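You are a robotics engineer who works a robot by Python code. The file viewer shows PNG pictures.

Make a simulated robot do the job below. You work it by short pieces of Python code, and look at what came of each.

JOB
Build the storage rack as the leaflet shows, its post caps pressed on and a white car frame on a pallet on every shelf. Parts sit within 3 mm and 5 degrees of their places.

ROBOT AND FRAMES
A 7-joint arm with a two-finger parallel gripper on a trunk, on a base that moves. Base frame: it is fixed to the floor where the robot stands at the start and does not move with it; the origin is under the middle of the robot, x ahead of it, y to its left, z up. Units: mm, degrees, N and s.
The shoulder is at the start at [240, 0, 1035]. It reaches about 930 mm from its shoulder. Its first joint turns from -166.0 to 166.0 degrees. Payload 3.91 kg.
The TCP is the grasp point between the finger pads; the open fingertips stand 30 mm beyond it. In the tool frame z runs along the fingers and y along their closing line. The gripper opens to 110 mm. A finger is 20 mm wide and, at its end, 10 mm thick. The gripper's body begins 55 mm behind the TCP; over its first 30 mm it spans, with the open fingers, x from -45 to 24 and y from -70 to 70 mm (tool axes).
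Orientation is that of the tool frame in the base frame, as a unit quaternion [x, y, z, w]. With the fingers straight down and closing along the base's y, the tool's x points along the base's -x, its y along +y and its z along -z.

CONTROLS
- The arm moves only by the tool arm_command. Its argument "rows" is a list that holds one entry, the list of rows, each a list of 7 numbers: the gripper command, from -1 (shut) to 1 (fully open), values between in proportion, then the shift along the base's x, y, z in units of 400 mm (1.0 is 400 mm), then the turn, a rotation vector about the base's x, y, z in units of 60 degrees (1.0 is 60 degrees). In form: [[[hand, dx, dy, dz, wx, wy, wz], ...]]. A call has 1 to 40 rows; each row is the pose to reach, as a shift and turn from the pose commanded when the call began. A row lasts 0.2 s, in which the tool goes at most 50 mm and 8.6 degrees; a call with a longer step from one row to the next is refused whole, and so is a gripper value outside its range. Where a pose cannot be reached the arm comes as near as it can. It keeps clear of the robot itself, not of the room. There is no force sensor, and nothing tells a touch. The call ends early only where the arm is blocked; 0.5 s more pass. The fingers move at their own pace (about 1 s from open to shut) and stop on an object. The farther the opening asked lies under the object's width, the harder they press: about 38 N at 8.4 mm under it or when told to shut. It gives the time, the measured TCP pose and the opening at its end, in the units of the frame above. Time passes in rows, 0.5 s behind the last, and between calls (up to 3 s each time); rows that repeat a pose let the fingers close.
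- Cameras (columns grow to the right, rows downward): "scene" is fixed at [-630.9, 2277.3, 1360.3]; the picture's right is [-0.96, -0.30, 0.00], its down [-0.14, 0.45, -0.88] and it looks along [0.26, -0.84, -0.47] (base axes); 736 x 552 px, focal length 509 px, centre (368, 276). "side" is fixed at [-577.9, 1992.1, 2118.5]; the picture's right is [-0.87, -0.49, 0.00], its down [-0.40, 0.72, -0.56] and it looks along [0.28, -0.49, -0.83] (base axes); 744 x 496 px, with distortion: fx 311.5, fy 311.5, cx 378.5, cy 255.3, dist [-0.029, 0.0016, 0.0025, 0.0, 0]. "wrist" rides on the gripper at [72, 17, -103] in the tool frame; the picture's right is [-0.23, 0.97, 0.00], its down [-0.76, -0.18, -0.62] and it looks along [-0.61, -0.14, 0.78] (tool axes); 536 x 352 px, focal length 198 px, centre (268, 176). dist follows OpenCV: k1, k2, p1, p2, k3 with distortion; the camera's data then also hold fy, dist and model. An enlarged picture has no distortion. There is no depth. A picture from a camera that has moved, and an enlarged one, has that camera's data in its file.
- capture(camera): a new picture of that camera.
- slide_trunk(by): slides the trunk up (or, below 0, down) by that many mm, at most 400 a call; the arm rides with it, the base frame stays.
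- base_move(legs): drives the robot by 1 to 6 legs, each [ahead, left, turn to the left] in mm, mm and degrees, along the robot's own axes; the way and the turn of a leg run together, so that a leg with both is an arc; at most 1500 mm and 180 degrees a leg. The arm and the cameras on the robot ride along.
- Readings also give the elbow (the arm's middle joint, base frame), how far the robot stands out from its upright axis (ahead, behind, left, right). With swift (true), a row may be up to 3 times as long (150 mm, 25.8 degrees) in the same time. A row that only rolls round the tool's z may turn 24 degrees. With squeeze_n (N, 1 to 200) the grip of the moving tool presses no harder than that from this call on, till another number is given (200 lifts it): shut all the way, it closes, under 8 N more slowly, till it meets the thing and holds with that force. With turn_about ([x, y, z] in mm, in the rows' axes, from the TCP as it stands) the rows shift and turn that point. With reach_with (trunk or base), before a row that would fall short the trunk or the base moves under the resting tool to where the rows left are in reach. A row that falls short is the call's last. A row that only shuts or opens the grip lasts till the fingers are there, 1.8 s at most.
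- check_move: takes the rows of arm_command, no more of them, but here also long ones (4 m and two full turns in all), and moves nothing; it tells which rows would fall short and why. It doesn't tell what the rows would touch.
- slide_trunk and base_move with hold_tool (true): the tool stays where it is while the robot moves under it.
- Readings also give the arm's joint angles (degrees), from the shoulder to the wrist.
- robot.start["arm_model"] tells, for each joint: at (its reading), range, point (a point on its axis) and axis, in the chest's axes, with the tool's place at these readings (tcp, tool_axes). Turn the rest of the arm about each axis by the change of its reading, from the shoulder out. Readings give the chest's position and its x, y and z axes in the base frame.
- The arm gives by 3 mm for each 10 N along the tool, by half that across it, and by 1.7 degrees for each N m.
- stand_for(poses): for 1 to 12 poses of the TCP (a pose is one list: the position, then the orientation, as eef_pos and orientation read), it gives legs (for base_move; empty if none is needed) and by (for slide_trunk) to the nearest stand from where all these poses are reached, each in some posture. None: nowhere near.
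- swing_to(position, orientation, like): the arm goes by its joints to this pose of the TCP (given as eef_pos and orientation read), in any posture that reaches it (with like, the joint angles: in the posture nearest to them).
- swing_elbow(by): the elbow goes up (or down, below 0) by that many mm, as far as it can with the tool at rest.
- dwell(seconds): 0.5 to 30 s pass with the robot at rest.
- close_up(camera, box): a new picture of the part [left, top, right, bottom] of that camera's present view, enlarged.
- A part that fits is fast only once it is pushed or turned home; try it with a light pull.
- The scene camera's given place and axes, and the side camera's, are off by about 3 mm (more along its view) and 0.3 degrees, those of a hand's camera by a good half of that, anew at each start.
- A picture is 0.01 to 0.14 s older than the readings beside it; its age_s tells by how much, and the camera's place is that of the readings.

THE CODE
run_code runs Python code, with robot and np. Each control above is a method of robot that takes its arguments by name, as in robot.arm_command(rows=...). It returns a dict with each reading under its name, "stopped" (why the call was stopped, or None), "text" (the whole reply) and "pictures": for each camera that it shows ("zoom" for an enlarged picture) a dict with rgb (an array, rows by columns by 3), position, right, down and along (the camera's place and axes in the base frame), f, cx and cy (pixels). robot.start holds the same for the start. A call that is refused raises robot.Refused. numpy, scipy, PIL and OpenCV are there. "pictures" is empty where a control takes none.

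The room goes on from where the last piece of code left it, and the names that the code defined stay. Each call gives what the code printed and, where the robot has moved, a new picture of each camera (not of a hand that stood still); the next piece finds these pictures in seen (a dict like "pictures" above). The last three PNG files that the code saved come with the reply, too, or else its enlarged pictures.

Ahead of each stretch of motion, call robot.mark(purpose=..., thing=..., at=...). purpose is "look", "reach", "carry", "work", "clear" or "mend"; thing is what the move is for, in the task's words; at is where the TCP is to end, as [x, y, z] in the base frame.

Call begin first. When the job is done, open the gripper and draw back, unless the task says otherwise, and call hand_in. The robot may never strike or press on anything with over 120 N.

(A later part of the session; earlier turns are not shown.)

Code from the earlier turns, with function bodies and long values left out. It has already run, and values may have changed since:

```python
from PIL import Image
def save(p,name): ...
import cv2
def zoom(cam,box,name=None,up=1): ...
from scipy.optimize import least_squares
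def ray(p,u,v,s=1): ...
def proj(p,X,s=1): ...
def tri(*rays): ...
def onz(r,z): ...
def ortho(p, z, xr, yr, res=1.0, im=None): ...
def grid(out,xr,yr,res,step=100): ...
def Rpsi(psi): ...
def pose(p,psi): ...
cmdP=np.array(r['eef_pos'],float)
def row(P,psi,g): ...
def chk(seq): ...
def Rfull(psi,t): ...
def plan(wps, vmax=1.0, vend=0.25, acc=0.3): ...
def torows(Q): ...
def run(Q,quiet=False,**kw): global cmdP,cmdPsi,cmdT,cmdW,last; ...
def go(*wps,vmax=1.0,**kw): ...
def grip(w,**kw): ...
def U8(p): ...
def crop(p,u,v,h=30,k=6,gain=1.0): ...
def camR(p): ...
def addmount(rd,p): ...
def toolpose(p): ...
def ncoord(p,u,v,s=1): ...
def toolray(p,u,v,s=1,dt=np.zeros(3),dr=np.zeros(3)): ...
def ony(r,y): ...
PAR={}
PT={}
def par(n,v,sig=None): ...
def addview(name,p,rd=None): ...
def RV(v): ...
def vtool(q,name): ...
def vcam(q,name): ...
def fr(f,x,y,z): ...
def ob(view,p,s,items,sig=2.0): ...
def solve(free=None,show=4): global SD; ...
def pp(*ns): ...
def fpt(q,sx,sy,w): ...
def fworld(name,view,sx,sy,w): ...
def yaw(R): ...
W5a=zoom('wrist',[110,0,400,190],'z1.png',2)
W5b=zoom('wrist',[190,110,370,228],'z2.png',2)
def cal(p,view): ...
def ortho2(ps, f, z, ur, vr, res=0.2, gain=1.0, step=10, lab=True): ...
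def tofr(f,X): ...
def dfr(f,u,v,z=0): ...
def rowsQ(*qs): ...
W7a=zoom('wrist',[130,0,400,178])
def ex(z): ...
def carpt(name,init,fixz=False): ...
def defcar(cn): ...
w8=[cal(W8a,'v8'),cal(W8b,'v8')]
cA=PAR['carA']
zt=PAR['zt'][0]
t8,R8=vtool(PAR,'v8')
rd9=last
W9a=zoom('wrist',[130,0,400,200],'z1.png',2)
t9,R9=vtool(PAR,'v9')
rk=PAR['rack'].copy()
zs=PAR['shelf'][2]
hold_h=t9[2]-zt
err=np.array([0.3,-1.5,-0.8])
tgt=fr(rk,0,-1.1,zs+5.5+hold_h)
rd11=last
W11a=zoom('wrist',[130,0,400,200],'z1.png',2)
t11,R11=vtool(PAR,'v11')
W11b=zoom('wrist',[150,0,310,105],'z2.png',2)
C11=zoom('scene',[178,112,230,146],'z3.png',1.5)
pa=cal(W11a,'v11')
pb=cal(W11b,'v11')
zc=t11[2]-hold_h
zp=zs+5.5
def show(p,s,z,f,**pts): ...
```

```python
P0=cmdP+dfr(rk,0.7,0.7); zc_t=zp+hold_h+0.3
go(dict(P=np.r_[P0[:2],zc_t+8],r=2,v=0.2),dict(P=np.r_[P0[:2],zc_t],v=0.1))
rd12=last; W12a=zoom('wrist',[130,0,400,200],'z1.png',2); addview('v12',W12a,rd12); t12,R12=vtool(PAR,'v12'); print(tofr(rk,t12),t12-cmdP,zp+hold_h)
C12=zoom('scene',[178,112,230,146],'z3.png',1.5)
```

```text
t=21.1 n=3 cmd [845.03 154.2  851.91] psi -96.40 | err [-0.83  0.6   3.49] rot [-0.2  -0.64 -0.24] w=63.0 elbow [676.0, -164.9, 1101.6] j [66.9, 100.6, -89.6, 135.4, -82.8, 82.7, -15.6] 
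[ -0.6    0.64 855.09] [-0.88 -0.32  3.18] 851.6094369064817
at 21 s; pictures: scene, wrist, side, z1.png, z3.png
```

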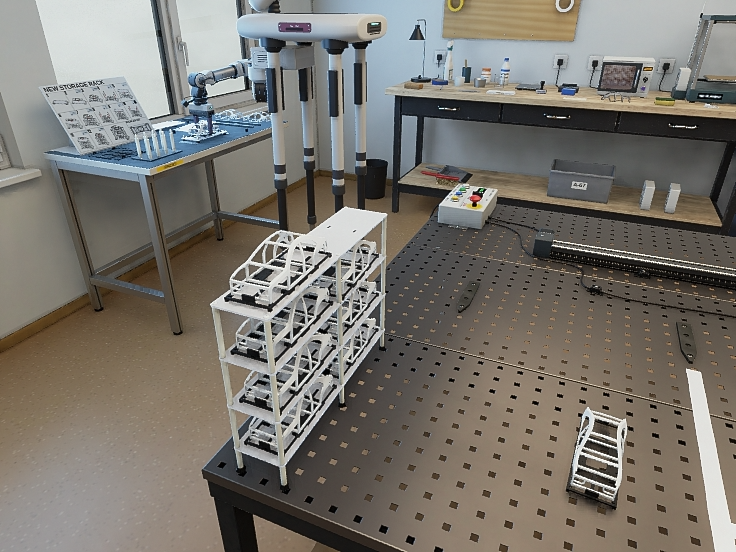

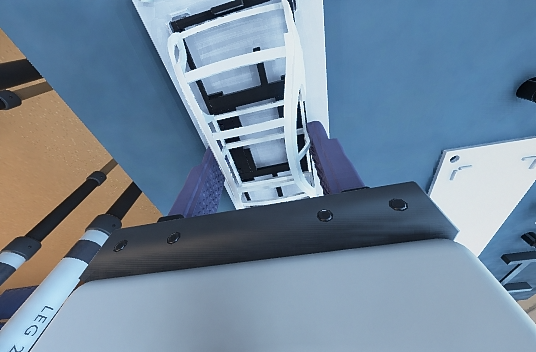

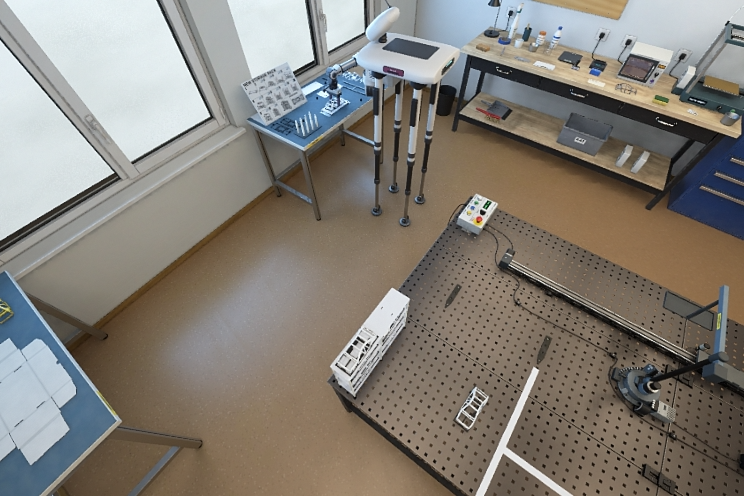

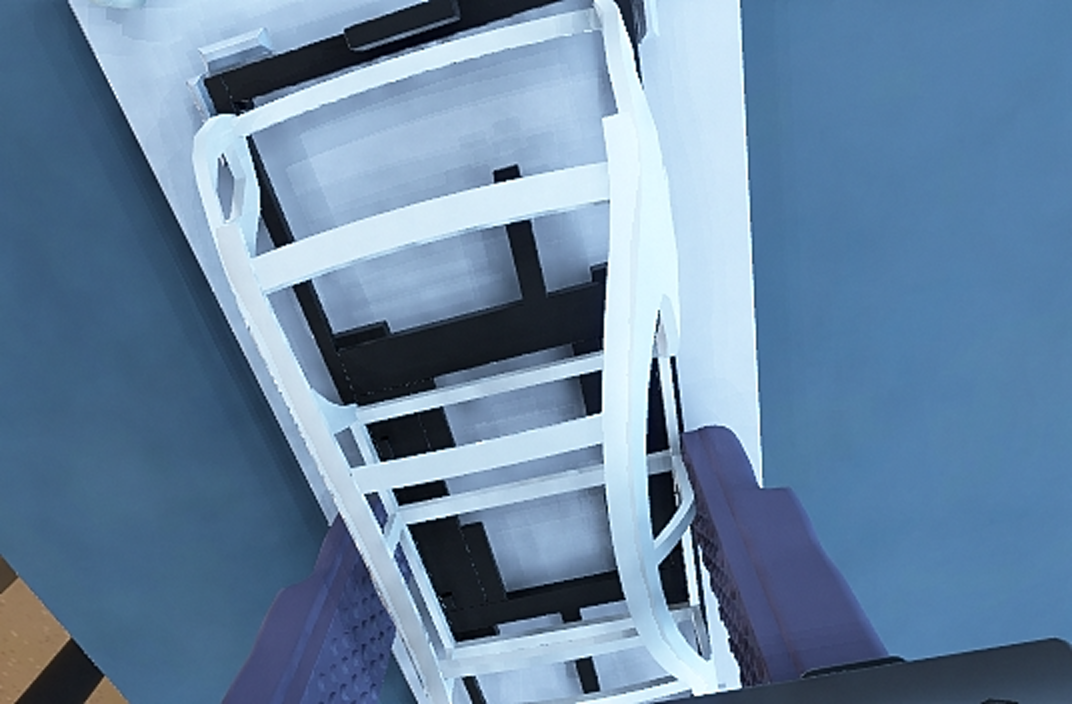

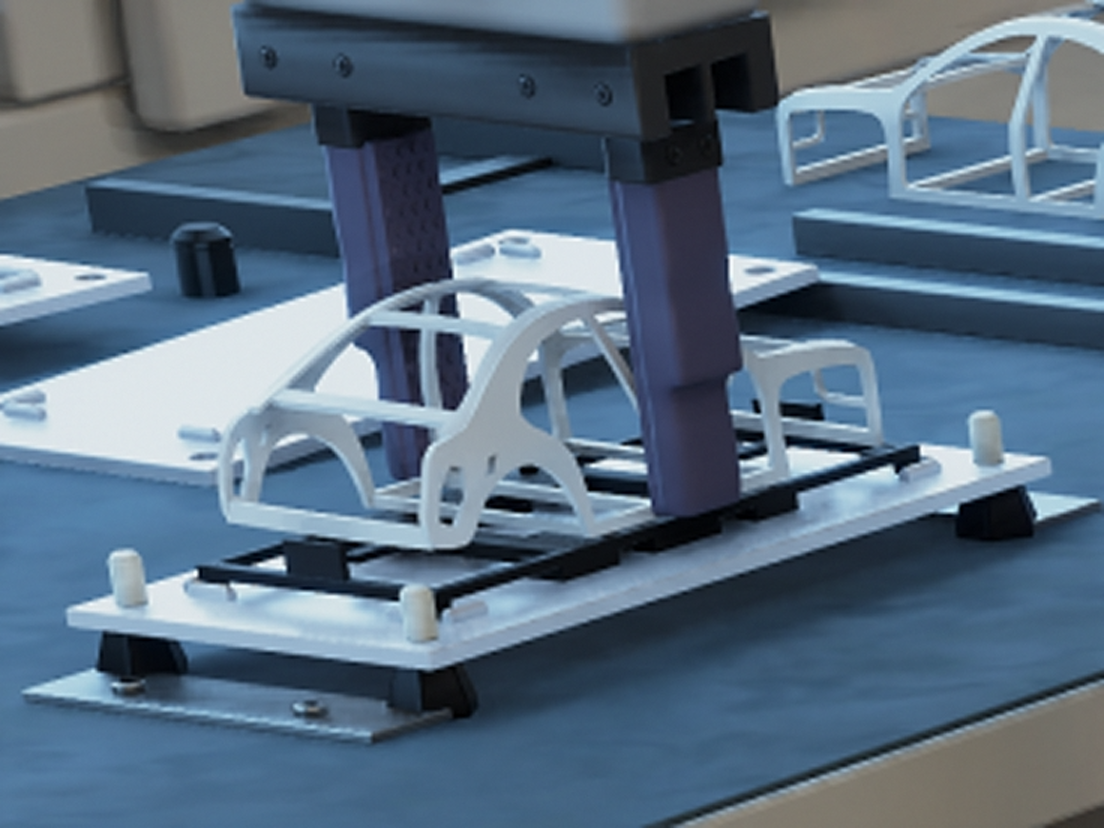

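```python
def gray(p): return cv2.cvtColor(U8(p),cv2.COLOR_RGB2GRAY).astype(np.float32)
def track(p,q,u,v,h=14,R=70):
    a=gray(p); b=gray(q); u=int(u);v=int(v); T=a[max(v-h,0):v+h,u-h:u+h]; v0=max(v-h,0)
    x0,y0=max(u-h-R,0),max(v0-R,0); m=cv2.matchTemplate(b[y0:v+h+R,x0:u+h+R],T,cv2.TM_CCOEFF_NORMED); j,i=np.unravel_index(m.argmax(),m.shape)
    def sub(a,b,c): return (a-c)/(2*(a-2*b+c))
    return np.array([x0+i+sub(*m[j,i-1:i+2])-(u-h),y0+j+sub(*m[j-1:j+2,i])-v0]),float(m.max())
for u,v in[(599,33),(523,26),(690,95),(700,330),(440,430),(850,310),(470,240)]: print((u,v),track(C11,C12,u/1.5,v/1.5))
pc=cal(C12,'scene'); X=fr(rk,0,0,870); print([proj(pc,X+d)-proj(pc,X) for d in (dfr(rk,1,0),dfr(rk,0,1),[0,0,1])])
pa=cal(W12a,'v12'); print(W12a['position'],W11a['position'],rd12['eef_pos'],rd11['eef_pos'])
show(pa,2,zs,rk,e1=(71,0),e2=(334,521),e3=(742,0),e4=(762,485))
show(pa,2,zp,rk,pcorner=(203,78),pedge=(345,400),pedgeF=(683,425))
W12b=zoom('wrist',[270,80,330,200]); W12c=zoom('wrist',[195,100,275,200])
Image.fromarray(cv2.resize(np.clip((np.hstack([U8(W12c),U8(W12b)])/255.)**0.6*255,0,255).astype(np.uint8),None,fx=2.2,fy=2.2,interpolation=cv2.INTER_CUBIC)).save('z1.png')
```

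```text
(599, 33) (array([ 2.38, 40.65]), 0.9128749966621399)
(523, 26) (array([ 2.31, 40.07]), 0.9378547072410583)
(690, 95) (array([ 2.31, 40.22]), 0.9298821687698364)
(700, 330) (array([-0.71, 39.78]), 0.9715604782104492)
(440, 430) (array([ 1.89, 38.18]), 0.8298856019973755)
(850, 310) (array([ 1.2 , 38.01]), 0.898289680480957)
(470, 240) (array([-4.38,  0.92]), 0.8129029273986816)
[array([-2.4 , -0.25]), array([-1.99,  0.55]), array([-0.45, -3.07])]
[867.7 223.7 958.1] [868.6 223.2 968.3] [844.2, 154.8, 855.4] [843.8, 152.1, 865.5]
e1 [-50.29  97.55 815.31]
e2 [-49.21   2.68 815.31]
e3 [ 50.35  73.88 815.31]
e4 [ 49.92 -11.65 815.31]
pcorner [-33.6   83.95 820.81]
pedge [-32.88  30.96 820.81]
pedgeF [ 33.19   9.59 820.81]
at 21 s; pictures: none, as the robot has not moved
```

```python
from scipy.ndimage import map_coordinates, gaussian_filter1d
def edge(p,f,axis,val,rng,z,w=2.5,n=12,sign=0,ch=0):
    # edge at u=val (axis 0) or v=val (axis 1); returns samples (along, position)
    im=U8(p)[...,ch].astype(float); out=[]; d=np.arange(-w,w,0.04)
    for a in np.linspace(*rng,n):
        pr=0
        for da in(-0.6,-0.3,0,0.3,0.6):
            X=np.array([fr(f,val+k,a+da,z) if axis==0 else fr(f,a+da,val+k,z) for k in(d[0],d[-1])]); X=X[0]+(X[1]-X[0])*np.linspace(0,1,len(d))[:,None]
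            uv=proj(p,X); pr=pr+map_coordinates(im,[uv[:,1]-0.5,uv[:,0]-0.5],order=1,cval=np.nan)/5
        if np.isnan(pr).any(): continue
        g=gaussian_filter1d(pr,5,order=1); g=np.abs(g) if sign==0 else g*sign
        out.append((a,val+d[g.argmax()]))
    out=np.array(out)
    if len(out)<3: return None
    keep=np.abs(out[:,1]-np.median(out[:,1]))<0.7; k=np.polyfit(out[keep,0],out[keep,1],1)
    return np.array([np.polyval(k,np.mean(rng)),np.degrees(k[0]),np.std(out[keep,1]-np.polyval(k,out[keep,0])),keep.sum()])
for W,vn in((W11a,'v11'),(W12a,'v12'),(W5a,'v5'),(W7a,'v7')):
    p=cal(W,vn); a=edge(p,rk,0,-50,(80,92),zs); b=edge(p,rk,0,50,(0,68),zs); print(vn,a,b,b[0]-a[0], edge(p,rk,0,10,(58,60),zp,w=4))
print(rd11['chest position'],rd12['chest position'],rd11['time_s'],rd12['time_s'])
C13=zoom('scene',[178,112,230,146]); print(track(C12,C13,599/1.5,93/1.5), C11['f'],C12['f'],C11['cy'],C12['cy'],C11['age_s'],C12['age_s'],W11a['age_s'],W12a['age_s'])
Image.fromarray(cv2.resize(np.clip((np.hstack([U8(W12c),U8(W12b)])/255.)**0.6*255,0,255).astype(np.uint8),None,fx=1.6,fy=1.6,interpolation=cv2.INTER_CUBIC)).save('z2.png')
```

```text
v11 [-49.8   -0.01   0.03  12.  ] [50.54 -0.01  0.05 12.  ] 100.33666666666664 [11.98  1.54  0.01 12.  ]
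v12 [-50.8   -0.11   0.02  12.  ] [50.07 -0.09  0.06 12.  ] 100.86666666666665 [ 11.59 -14.27   0.03   4.  ]
v5 [-49.76  -0.15   0.02  12.  ] [50.51 -0.    0.05 12.  ] 100.26333333333332 [12.51 -3.15  0.02  7.  ]
v7 [-50.23   0.3    0.02   8.  ] [50.16  0.05  0.07 12.  ] 100.39190476190473 [11.7  -1.01  0.02 12.  ]
[403.9, 149.0, 1033.4] [403.4, 148.9, 1033.6] 20.1 21.1
(array([-0.01,  0.02]), 0.9947416186332703) 7200.5 7200.5 2356.6 2356.6 0.12 0.123 0.022 0.024
at 21 s; pictures: z2.png
```

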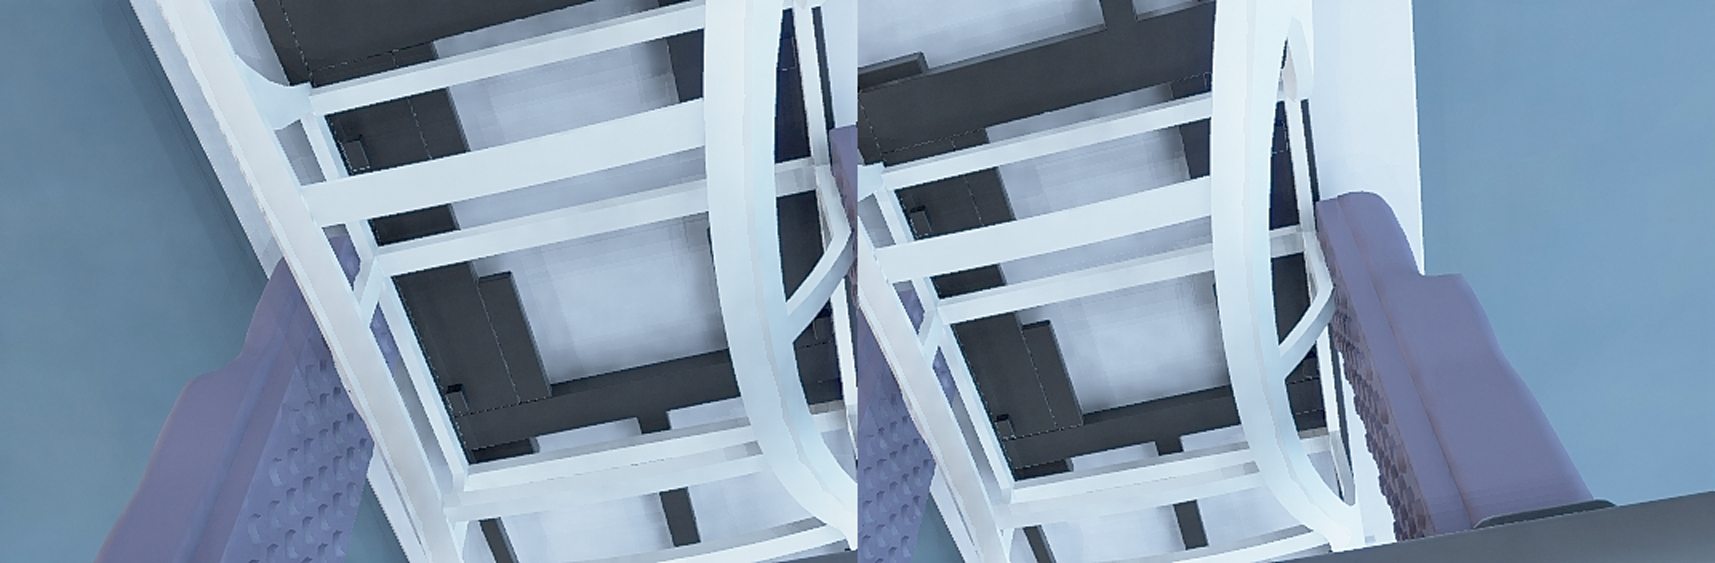

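```python
print(zoom('wrist',[130,0,400,200])['position'])
d=robot.dwell(seconds=0.5); print(d['text'])
C14=zoom('scene',[178,112,230,146],'z1.png',1); W14=zoom('wrist',[130,0,400,200]); print(W14['position'])
print(track(C12,C14,599/1.5,93/1.5),track(C12,C14,850/1.5,370/1.5),track(W12a,W14,205/2,80/2,R=20))
addview('v14',W14,d); p=cal(W14,'v14'); a=edge(p,rk,0,-50,(80,92),zs); b=edge(p,rk,0,50,(0,68),zs); print(a,b,b[0]-a[0])
```

```text
[867.7 223.7 958.1]
time_s: 21.6
eef_pos: [844.8, 153.7, 853.7]
orientation: [0.747, 0.664, 0.001, 0.004]
gripper_width: 62.9
joint angles: [66.8, 100.6, -89.7, 135.3, -82.8, 82.8, -15.6]
elbow: [676.0, -164.9, 1101.6]
trunk travel left (down, up): [-550.0, 132.0]
robot x, y, heading: [262.6, 152.1, -0.5]
stands out: [637.0, 340.0, 340.0, 379.0]
chest position: [403.4, 149.0, 1033.5]
chest axes: [[1.0, -0.0045, 0.0005], [0.0045, 1.0, 0.0], [-0.0005, 0.0, 1.0]]
[868.3 225.3 957.6]
(array([-0.66,  2.24]), 0.9307355284690857) (array([-1.01, -2.06]), 0.9687116742134094) (array([-0.76,  0.2 ]), 0.9753704071044922)
[-50.22   0.13   0.01  12.  ] [50.35  0.07  0.04 12.  ] 100.56999999999996
at 22 s; pictures: scene, wrist, side, z1.png
```

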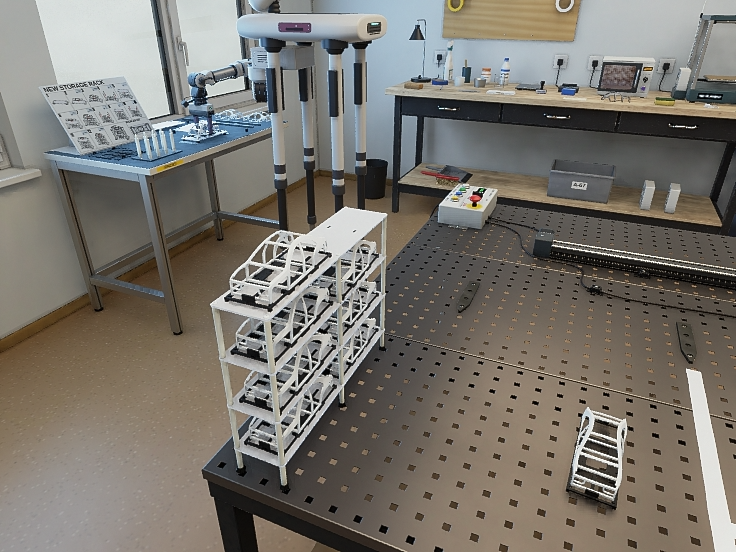

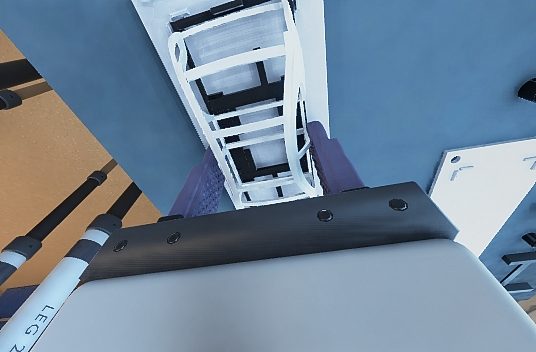

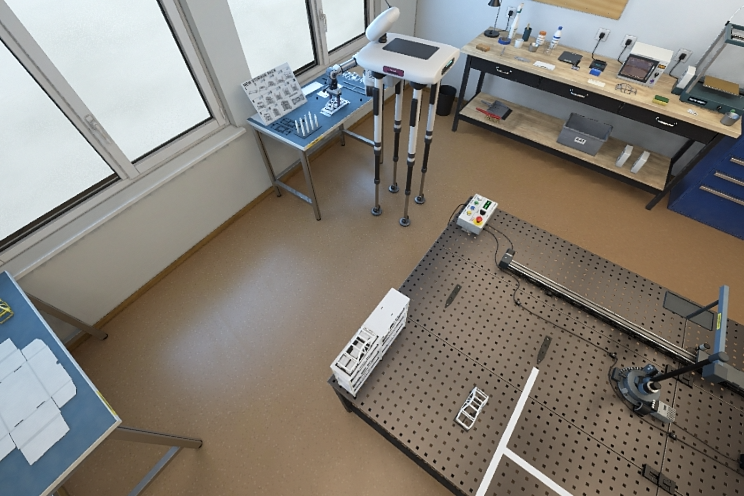

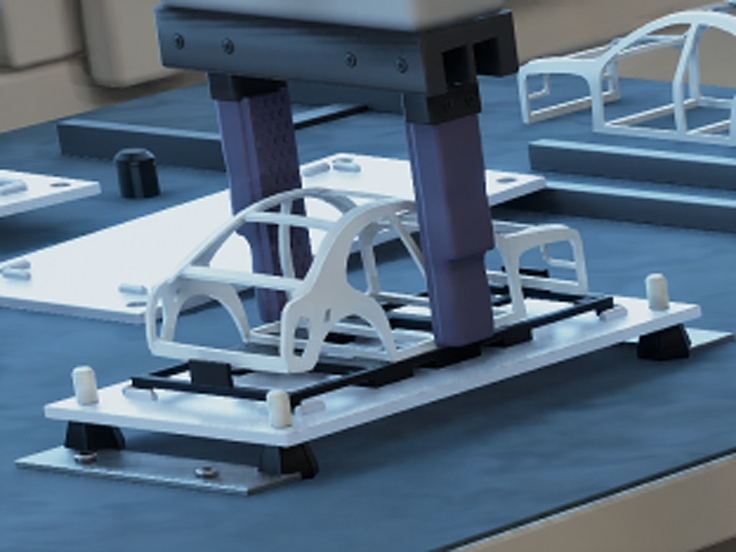

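```python
def bright(im,g=0.6): return np.clip((im/255.)**g*255,0,255).astype(np.uint8)
T=[cal(zoom('wrist',b),'v14') for b in ([195,95,285,154],[240,95,330,154],[205,145,295,204],[250,145,340,204],[160,0,250,59],[230,0,320,59])]
o1=ortho2([cal(W14,'v14')]+T,rk,zp+2,(-42,42),(-62,90),0.12)
o2=ortho2([cal(W5a,'v5'),cal(W5b,'v5')],np.r_[fr(rk,1.65,-0.4,0)[:2],rk[2]],829.5+2,(-42,42),(-62,90),0.12)
Image.fromarray(bright(np.vstack([o1,o2]))).save('z1.png')
zoom('side',[313,93,337,112],'z2.png',1)
```

```text
at 22 s; pictures: z1.png, z2.png
```

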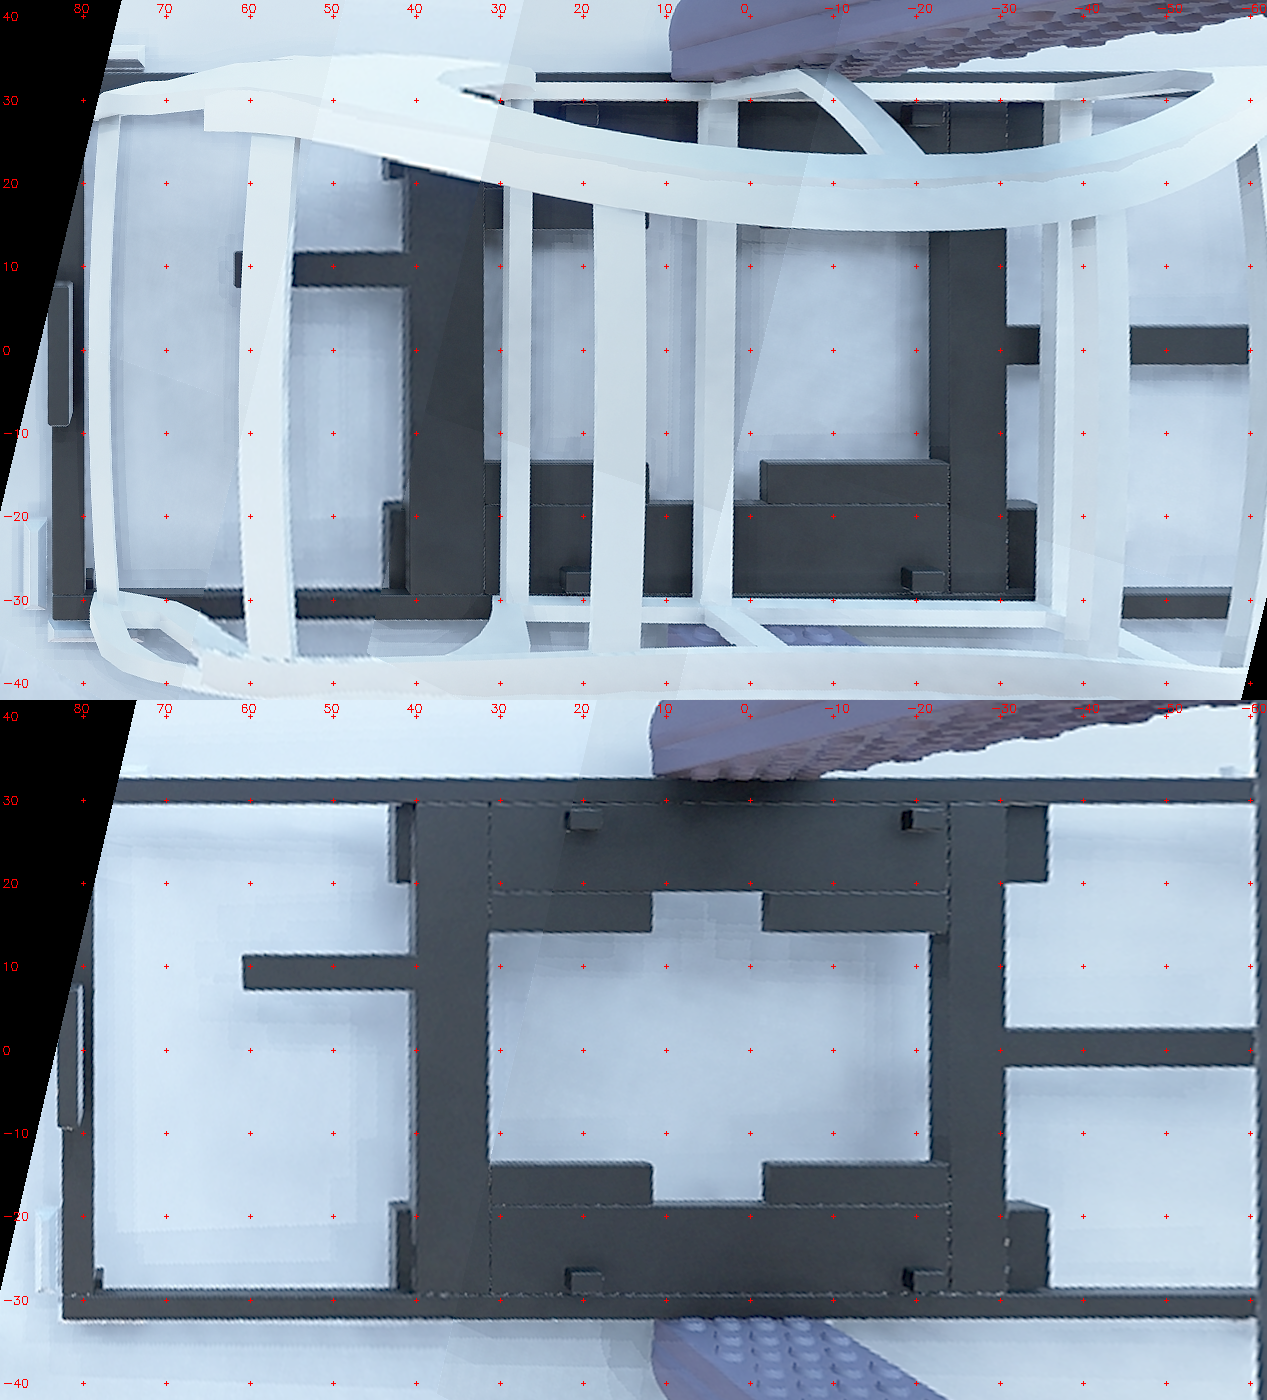

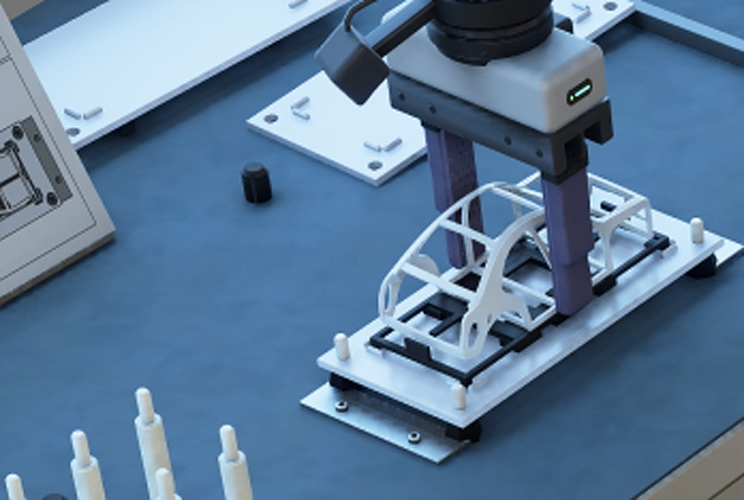

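```python
Z=zoom('scene',[196,124,224,140]); pz=cal(Z,'scene'); im=cv2.resize(bright(U8(Z),0.7),None,fx=2,fy=2,interpolation=cv2.INTER_CUBIC)
for X in [fr(rk,-32.9,-82.9,zp),fr(rk,-32.9,82.9,zp),fr(rk,-31.4,-37,zp),fr(rk,-31.4,29,zp),fr(rk,-28.5,-74.7,zp),fr(rk,-50,-107.2,zs),fr(rk,-8.8,-77.6,zp+7)]:
    u,v=proj(pz,X,2); cv2.drawMarker(im,(int(u),int(v)),(255,0,0),cv2.MARKER_CROSS,14,1)
print(im.shape,proj(pz,fr(rk,0,0,zp),2)-proj(pz,fr(rk,0,0,zp+1),2))
Image.fromarray(im[150:950]).save('z1.png')
```

```text
(1104, 1472, 3) [0.99 6.81]
at 22 s; pictures: z1.png
```

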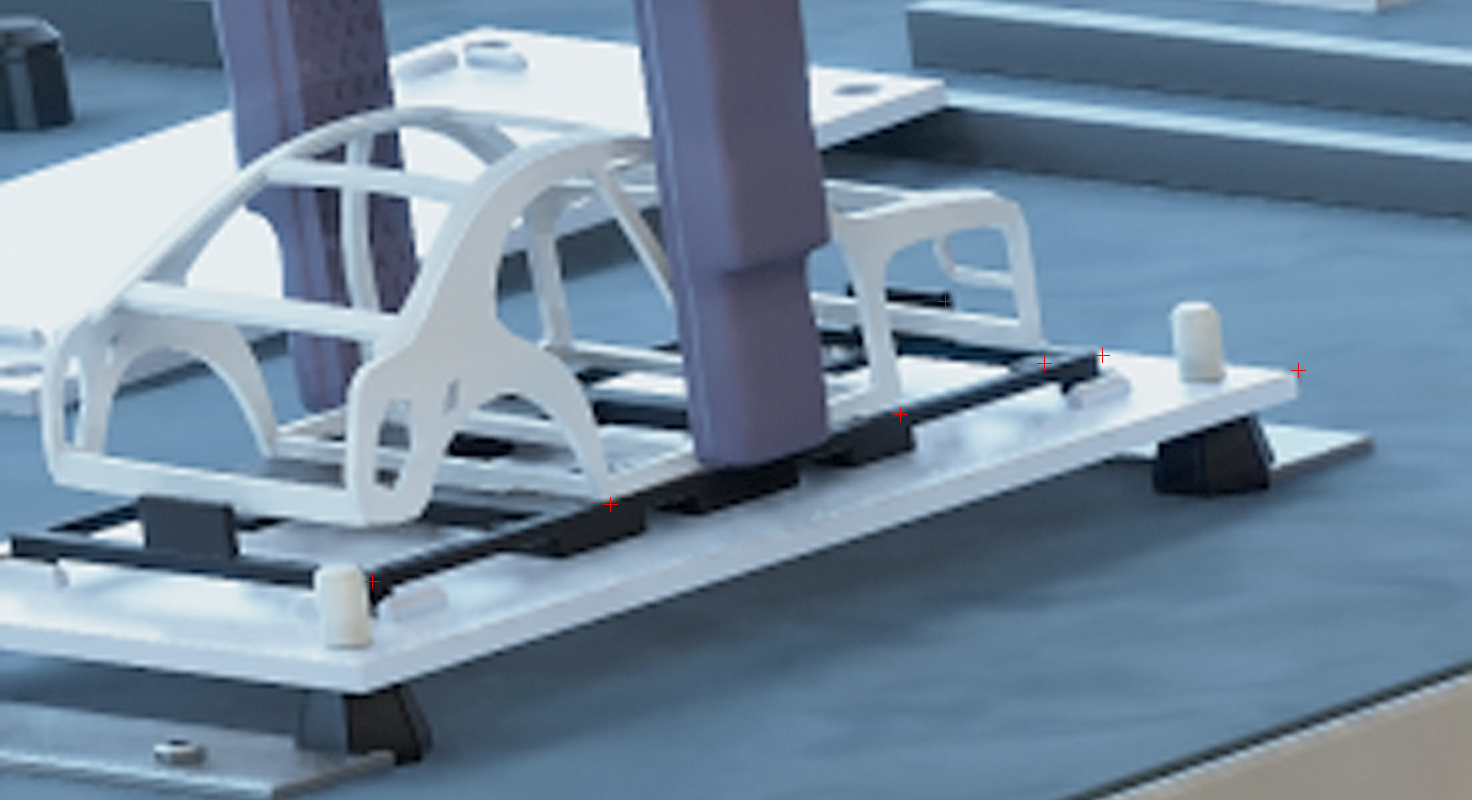

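```python
P0=cmdP+dfr(rk,1.2,0,0.2)
run(rowsQ((P0,0),(P0,0),(P0,0)))
rd=last; W15=zoom('wrist',[130,0,400,200]); addview('v15',W15,rd); t15,_=vtool(PAR,'v15'); print(tofr(rk,t15))
Z=zoom('scene',[196,124,224,140]); pz=cal(Z,'scene'); im=cv2.resize(bright(U8(Z),0.7),None,fx=2,fy=2,interpolation=cv2.INTER_CUBIC)
MK=[fr(rk,-32.9,-82.9,zp),fr(rk,-32.9,82.9,zp),fr(rk,-31.4,-37,zp),fr(rk,-31.4,29,zp),fr(rk,-28.5,-74.7,zp),fr(rk,31.4,29,zp)]
for X in MK:
    u,v=proj(pz,X,2); cv2.drawMarker(im,(int(u),int(v)),(255,0,0),cv2.MARKER_CROSS,14,1)
Image.fromarray(im[350:800,:1200]).save('z1.png')
```

```text
t=22.4 n=3 cmd [846.22 154.07 852.11] psi -96.40 | err [-0.62 -0.17  0.19] rot [ 0.16 -0.01 -0.24] w=62.9 elbow [676.8, -165.2, 1098.4] j [66.8, 100.3, -89.8, 134.8, -82.5, 82.8, -16.2] 
[  0.83   0.35 852.84]
at 22 s; pictures: scene, wrist, side, z1.png
```

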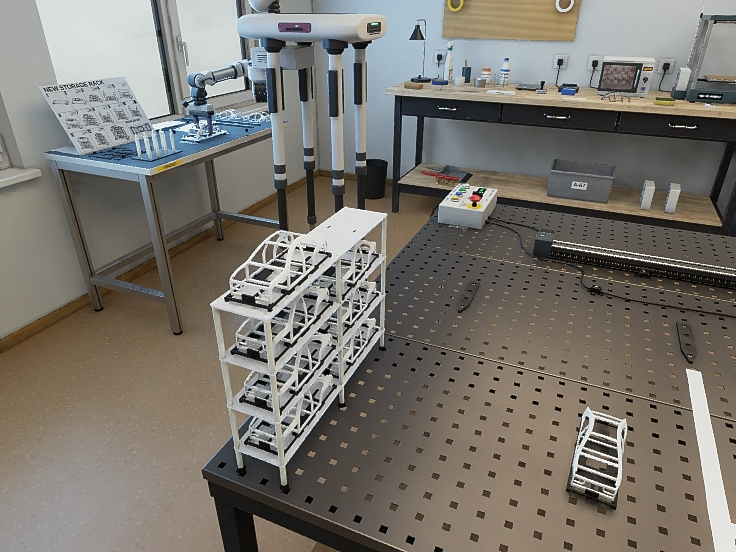

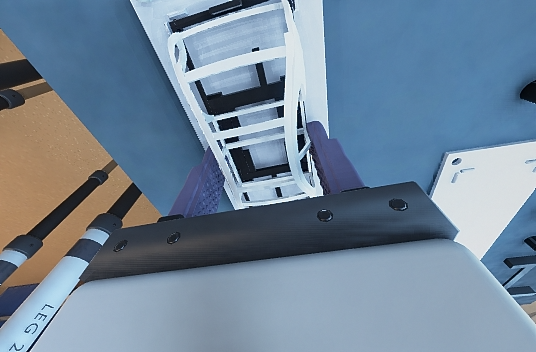

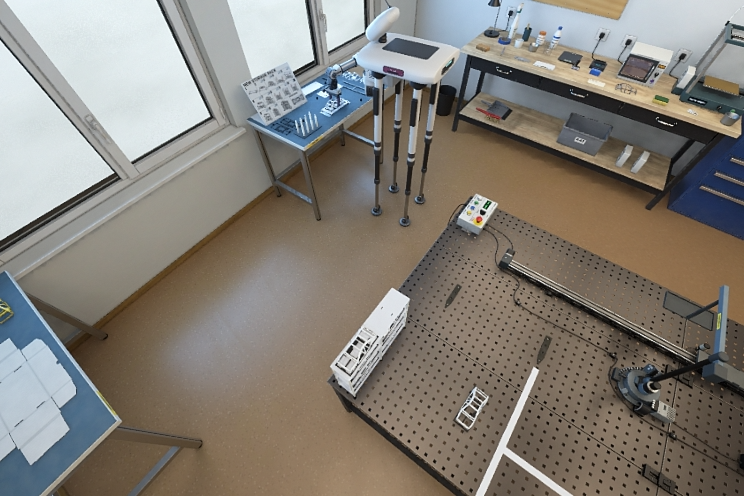

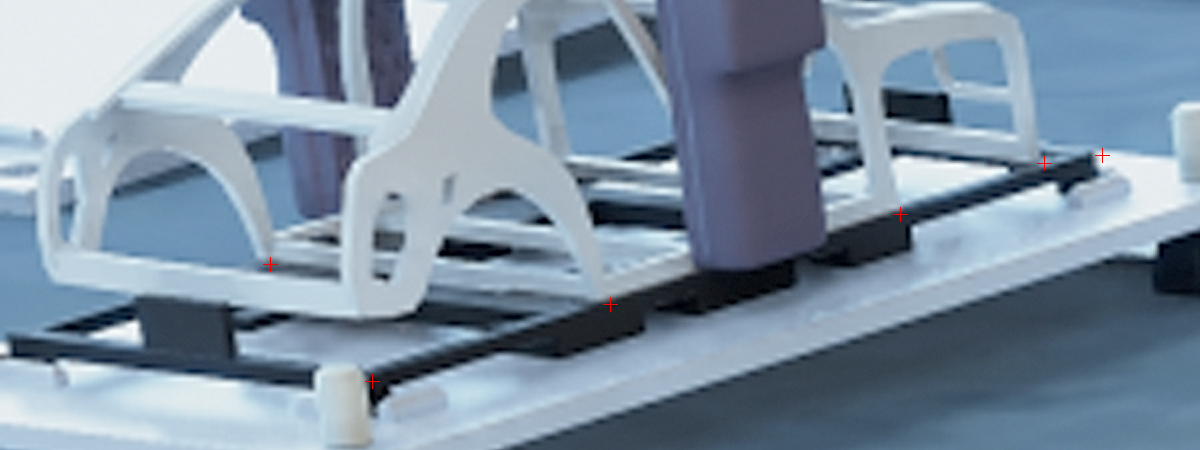

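```python
robot.mark(purpose='clear',thing='first car frame',at=[float(cmdP[0]),float(cmdP[1]),935])
grip(78)
hd=PAR['hold'].copy(); X=PT['postB0'](PAR); print(hd,X,PAR['hp'])
err=np.array([-0.5,0,-0.3]); tgt=np.r_[X[:2],862]
robot.mark(purpose='reach',thing='first post',at=list(map(float,tgt)))
go(dict(P=cmdP+[0,0,66],r=10),dict(P=cmdP+[4,40,105],r=40,w=70),dict(P=np.r_[X[:2],965],w=34,psi=hd[2]-90,r=30),dict(P=tgt-err+[0,0,8],v=0.5,r=3),dict(P=tgt-err,v=0.1))
rd=last; W16=zoom('wrist',[150,0,400,164],'z1.png',2); addview('v16',W16,rd); t16,_=vtool(PAR,'v16'); print(t16-tgt)
C16=zoom('scene',[178,112,230,146],'z2.png',1.5)
```

```text
t=23.2 n=1 cmd [846.22 154.07 852.11] psi -96.40 | err [-0.22  0.73 -0.41] rot [ 0.16 -0.01 -0.24] w=77.6 elbow [677.4, -161.5, 1098.8] j [66.8, 100.3, -90.0, 134.9, -82.6, 82.7, -16.1] 
[850.86 497.73  -6.45] [870.41 427.45 897.41] [ 52.23  92.15 804.99]
t=26.6 n=14 cmd [870.91 427.45 862.3 ] psi -96.45 | err [ 0.89 -0.85 -0.9 ] rot [-0.09 -0.24 -0.19] w=34.1 elbow [849.9, 67.9, 1112.8] j [18.5, 102.4, -93.6, 112.1, -80.0, 82.3, 8.9] 
[ 1.41 -1.05 -0.51]
at 27 s; pictures: scene, wrist, side, z1.png, z2.png
```

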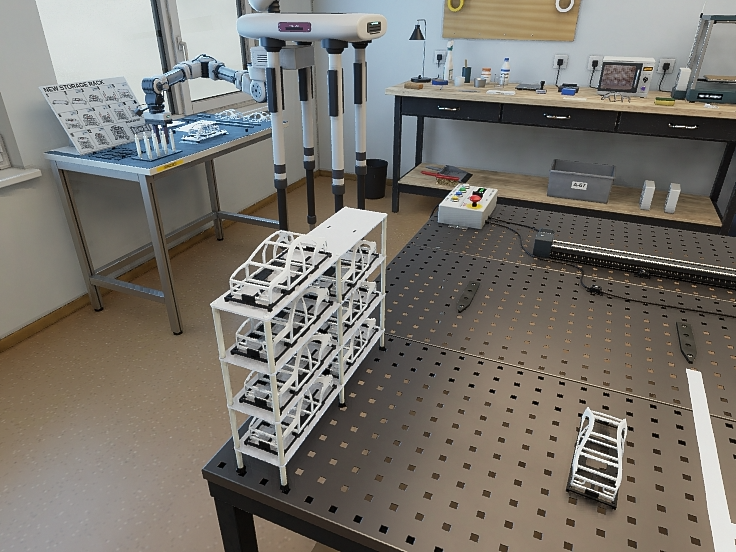

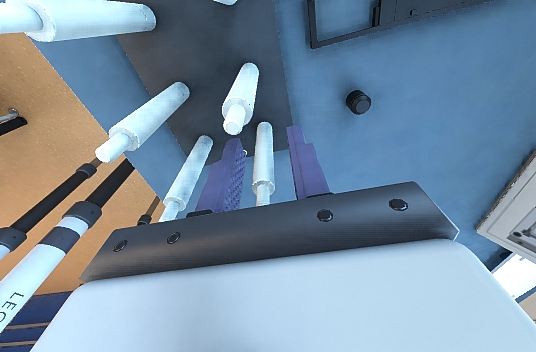

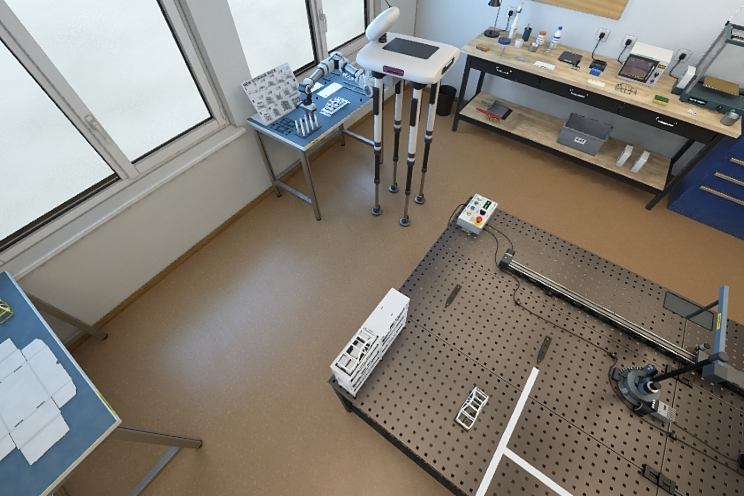

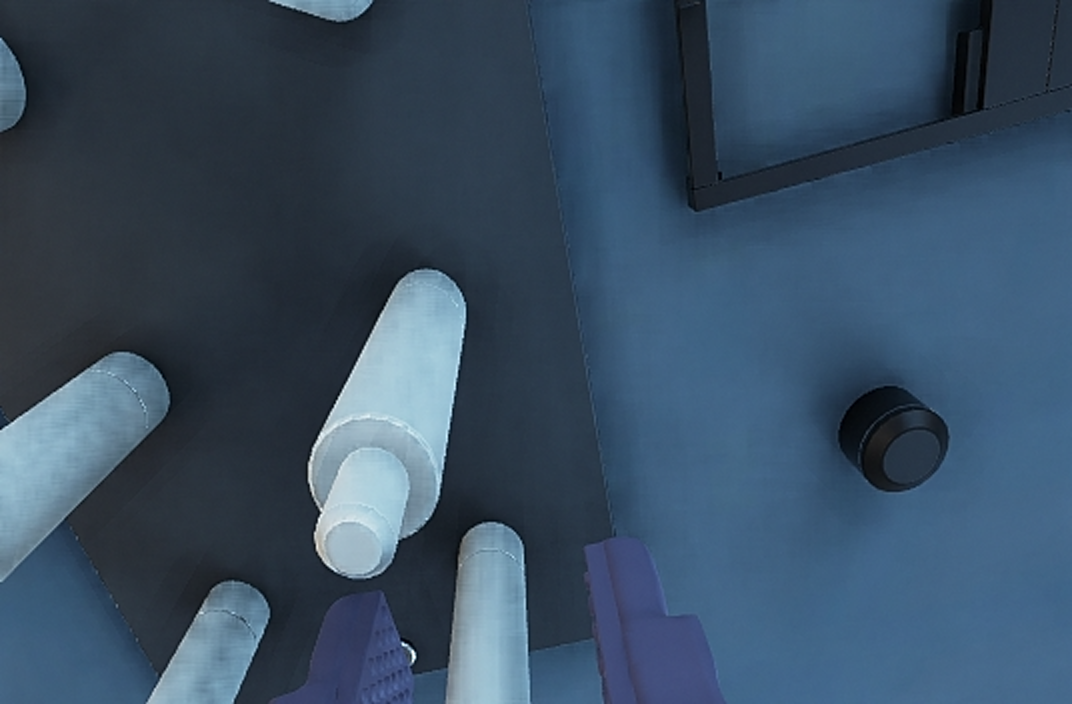

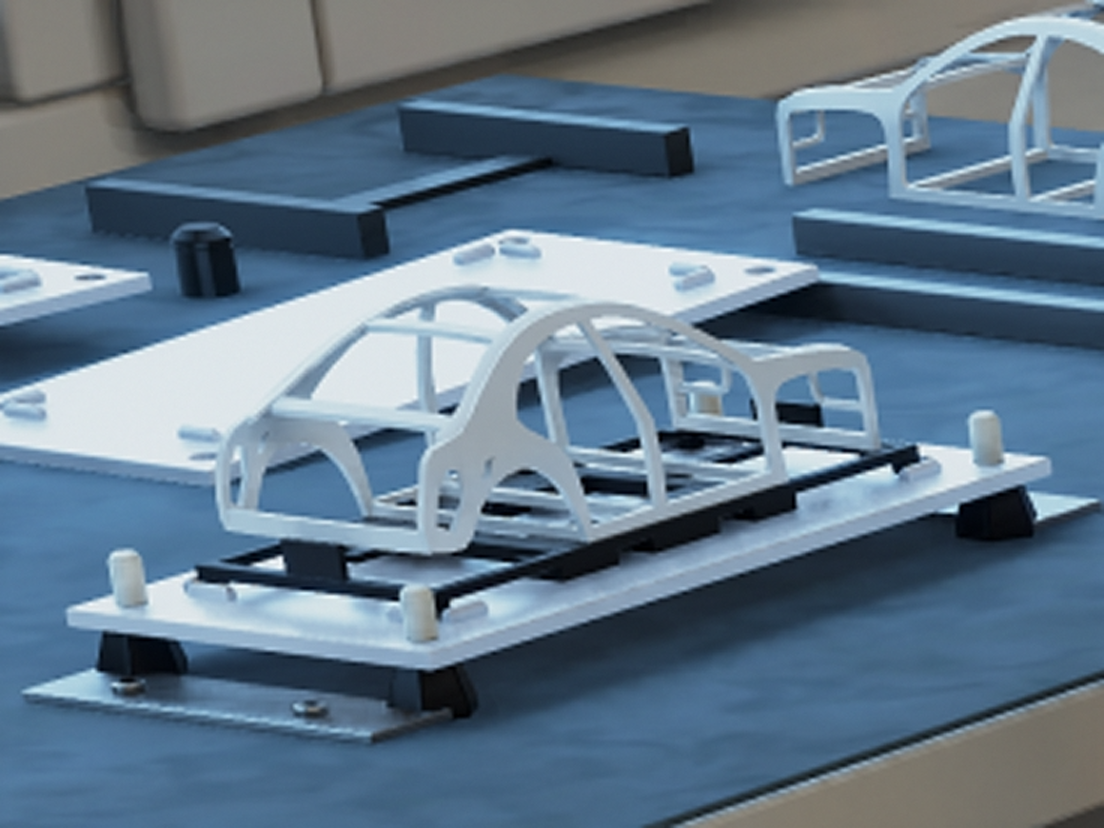

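```python
def fitc(items,x0,sig,iters=(5,3,2),draw=None,sm=1.0,pr=False):
    # items: list of (picture, fn(x)-> list of 3D polylines); returns params
    x0=np.array(x0,float); x=x0.copy(); sig=np.array(sig,float)
    G=[cv2.GaussianBlur(U8(p).astype(np.float32),(0,0),sm) for p,_ in items]
    for R in iters:
        found=[]
        for (p,fn),g in zip(items,G):
            fl=[]
            for L in fn(x):
                uv=proj(p,L); t=np.gradient(uv,axis=0); t/=np.linalg.norm(t,axis=1)[:,None]+1e-9; n=np.stack([t[:,1],-t[:,0]],1)
                d=np.arange(-R-1,R+1.01,0.25); S=uv[:,None,:]+n[:,None,:]*d[None,:,None]-0.5
                prf=np.stack([map_coordinates(g[...,c],[S[...,1],S[...,0]],order=1,cval=np.nan) for c in range(3)],-1)
                gr=np.linalg.norm(prf[:,4:]-prf[:,:-4],axis=2); ok=~np.isnan(gr).any(1); gr=np.nan_to_num(gr); k=gr.argmax(1); ok&=(k>0)&(k<gr.shape[1]-1)&(gr.max(1)>2.0)
                k=np.clip(k,1,gr.shape[1]-2); i=np.arange(len(k)); a,b,c=gr[i,k-1],gr[i,k],gr[i,k+1]; dd=d[2:-2][k]+0.25*(a-c)/(2*(a-2*b+c)-1e-9)
                fl.append((uv+n*dd[:,None],n,ok))
            found.append(fl)
        def res(x):
            out=[(((proj(p,L)-q)*n).sum(1))[ok] for (p,fn),fl in zip(items,found) for L,(q,n,ok) in zip(fn(x),fl)]
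            return np.concatenate(out+[(x-x0)/sig])
        sol=least_squares(res,x,loss='cauchy',f_scale=0.7); x=sol.x
    e=sol.fun[:-len(x)]; global FITQ; FITQ=(len(e),round(float(np.median(np.abs(e))),2),round(float((np.abs(e)<1).mean()),2),np.sqrt(np.diag(np.linalg.pinv(sol.jac.T@sol.jac))))
    if pr: print(x,FITQ)
    if draw:
        ims=[]
        for (p,fn),fl in zip(items,found):
            k=2; im=cv2.resize(U8(p),None,fx=k,fy=k,interpolation=cv2.INTER_CUBIC); al=[]
            for L in fn(x):
                uv=proj(p,L,k); al.append(uv)
                for u,v in uv: cv2.circle(im,(int(u),int(v)),1,(255,0,0),-1)
            al=np.vstack(al); a=np.maximum(al.min(0)-50,0).astype(int); b=(al.max(0)+50).astype(int); ims.append(im[a[1]:b[1],a[0]:b[0]])
        H=max(i.shape[0] for i in ims); Image.fromarray(np.hstack([np.pad(i,((0,H-i.shape[0]),(0,4),(0,0))) for i in ims])).save(draw)
    return x
def arc(p,c,r,a0,a1,n=24):
    # angles from the direction towards the camera
    d=np.array(p['position'])-c; a=np.arctan2(d[1],d[0])+np.radians(np.linspace(a0,a1,n)); return np.array(c)+r*np.stack([np.cos(a),np.sin(a),0*a],1)
def sil(p,c0,c1,r,sides=(-1,1),n=20):
    out=[]
    for s in sides:
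        L=[]
        for k in np.linspace(0,1,n):
            c=np.array(c0)+(np.array(c1)-np.array(c0))*k; d=np.array(p['position'])-c; a=np.arctan2(d[1],d[0])+s*np.arccos(min(r/np.hypot(d[0],d[1]),1)); L.append(c+r*np.array([np.cos(a),np.sin(a),0]))
        out.append(np.array(L))
    return out
Wa=cal(zoom('wrist',[205,55,325,140]),'v16'); Wb=cal(zoom('wrist',[225,115,305,210]),'v16')
def mk(p,full):
    def fn(x):
        c=lambda z:np.array([x[0],x[1],z])
        L=sil(p,c(x[3]+3),c(x[4]-3),x[2])+[arc(p,c(x[3]),x[2],-70,70),arc(p,c(x[4]),x[2]-0.3,-70,70)]
        if full: L+=[arc(p,c(x[5]),x[7],-180,180)]+sil(p,c(x[4]+4),c(x[5]-3),x[6],n=8)
        return L
    return fn
X1=PT['postB1'](PAR)
xa=fitc([(Wa,mk(Wa,True))],[X1[0],X1[1],7,805,884,897.4,3.8,2.7],[3,3,1,0.01,3,3,1,1],iters=(8,5,3,2),draw='z1.png',pr=True); print(xa[:2]-X1[:2])
xb=fitc([(Wb,mk(Wb,False))],[X[0],X[1],xa[2],805,xa[4]],[3,3,1,0.01,3],iters=(6,4,2),draw='z2.png',pr=True); print(xb[:2]-X[:2],xb[:2]-t16[:2])
```

```text
[876.15 471.45   6.53 805.   883.43 898.62   3.5    2.54] (120, 0.21, 0.97, array([0.05, 0.05, 0.03, 0.01, 0.17, 0.17, 0.03, 0.04]))
[ 0.68 -0.81]
[871.05 426.32   6.54 805.   882.71] (85, 0.22, 0.96, array([0.05, 0.09, 0.04, 0.01, 0.12]))
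[ 0.64 -1.13] [-0.77 -0.08]
at 27 s; pictures: z1.png, z2.png
```

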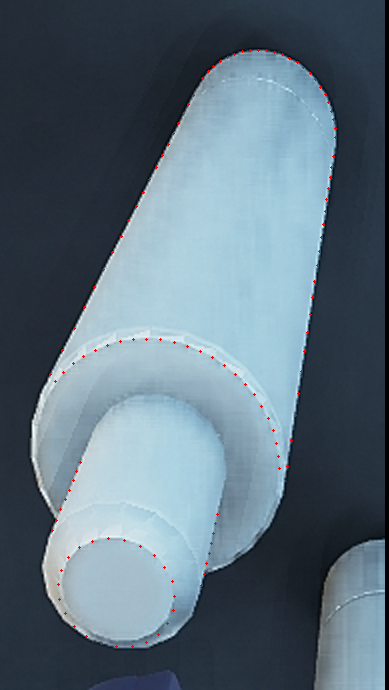

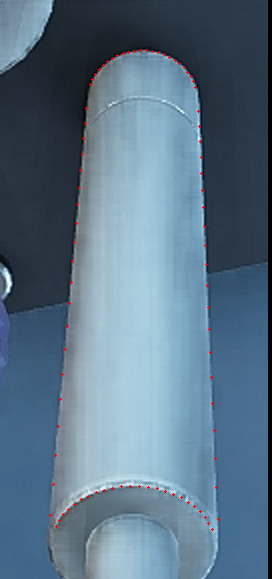

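```python
def toolcam(p):
    t,R=vcam(PAR,'tool'); F=np.diag([-1.,1,-1]); q=dict(p); R=F@R; q.update(position=F@t,right=R[:,0],down=R[:,1],along=R[:,2]); return q   # upright tool frame: x away from camera, y, z up
def heldpost(draw=None,zb=-56.5):
    p=toolcam(zoom('wrist',[225,115,305,210]))
    def fn(x):
        c=lambda z:np.array([x[0]+x[3]*(z-x[2])/57.3,x[1]+x[4]*(z-x[2])/57.3,z])
        return sil(p,c(x[2]+2),c(-33),6.53,n=14)+[arc(p,c(x[2]),6.53,-80,80,30),arc(p,c(x[2]+77.8),6.23,-50,50)]
    return fitc([(p,fn)],[0,0,zb,0,0],[3,1,1,0.4,0.6],iters=(8,4,2),draw=draw,pr=True)
P0=cmdP+[-0.7,0,0]
run(rowsQ((P0,34),(P0,0)),squeeze_n=38)
h0=heldpost(zb=805-t16[2])
assert 10<last['gripper_width']<14.5
Xp=PT['pinBR'](PAR); err=np.array([-0.3,-0.8,-0.6]); hov=np.r_[Xp[:2],Xp[2]+17-h0[2]]
robot.mark(purpose='carry',thing='first post',at=[float(Xp[0]),float(Xp[1]),float(zs-h0[2])])
go(dict(P=cmdP+[0,0,16],v=0.25,r=2),dict(P=np.r_[cmdP[:2],955],r=45),dict(P=np.r_[Xp[:2]+[8,0],960],psi=rk[2]-90,r=35),dict(P=hov-err+[0,0,5],v=0.5,r=2),dict(P=hov-err,v=0.06))
rd=last; W17=zoom('wrist',[190,60,340,190],'z1.png',2); addview('v17',W17,rd); t17,R17=vtool(PAR,'v17'); print(t17-hov)
h1=heldpost('z2.png',h0[2])
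```

```text
t=27.2 n=2 cmd [870.21 427.45 862.3 ] psi -96.45 | err [-0.01 -1.55 -1.8 ] rot [-0.09 -0.24 -0.19] w=12.0 elbow [849.9, 67.9, 1112.8] j [18.6, 102.4, -93.6, 112.4, -80.1, 82.2, 9.1] 
[ -0.08  -0.22 -56.26   0.     0.07] (69, 0.2, 0.99, array([0.31, 0.11, 0.77, 0.23, 0.11]))
t=30.5 n=15 cmd [873.92  53.09 899.37] psi -96.40 | err [ 0.38 -0.99 -1.87] rot [-0.16  0.01 -0.08] w=12.0 elbow [613.7, -195.4, 1065.4] j [78.0, 94.3, -80.8, 126.5, -81.1, 94.8, -34.4] 
[ 0.59 -0.4  -1.5 ]
[ -0.14  -0.17 -56.06  -0.06   0.03] (66, 0.17, 0.92, array([0.32, 0.11, 0.78, 0.23, 0.11]))
at 31 s; pictures: scene, wrist, side, z1.png, z2.png
```

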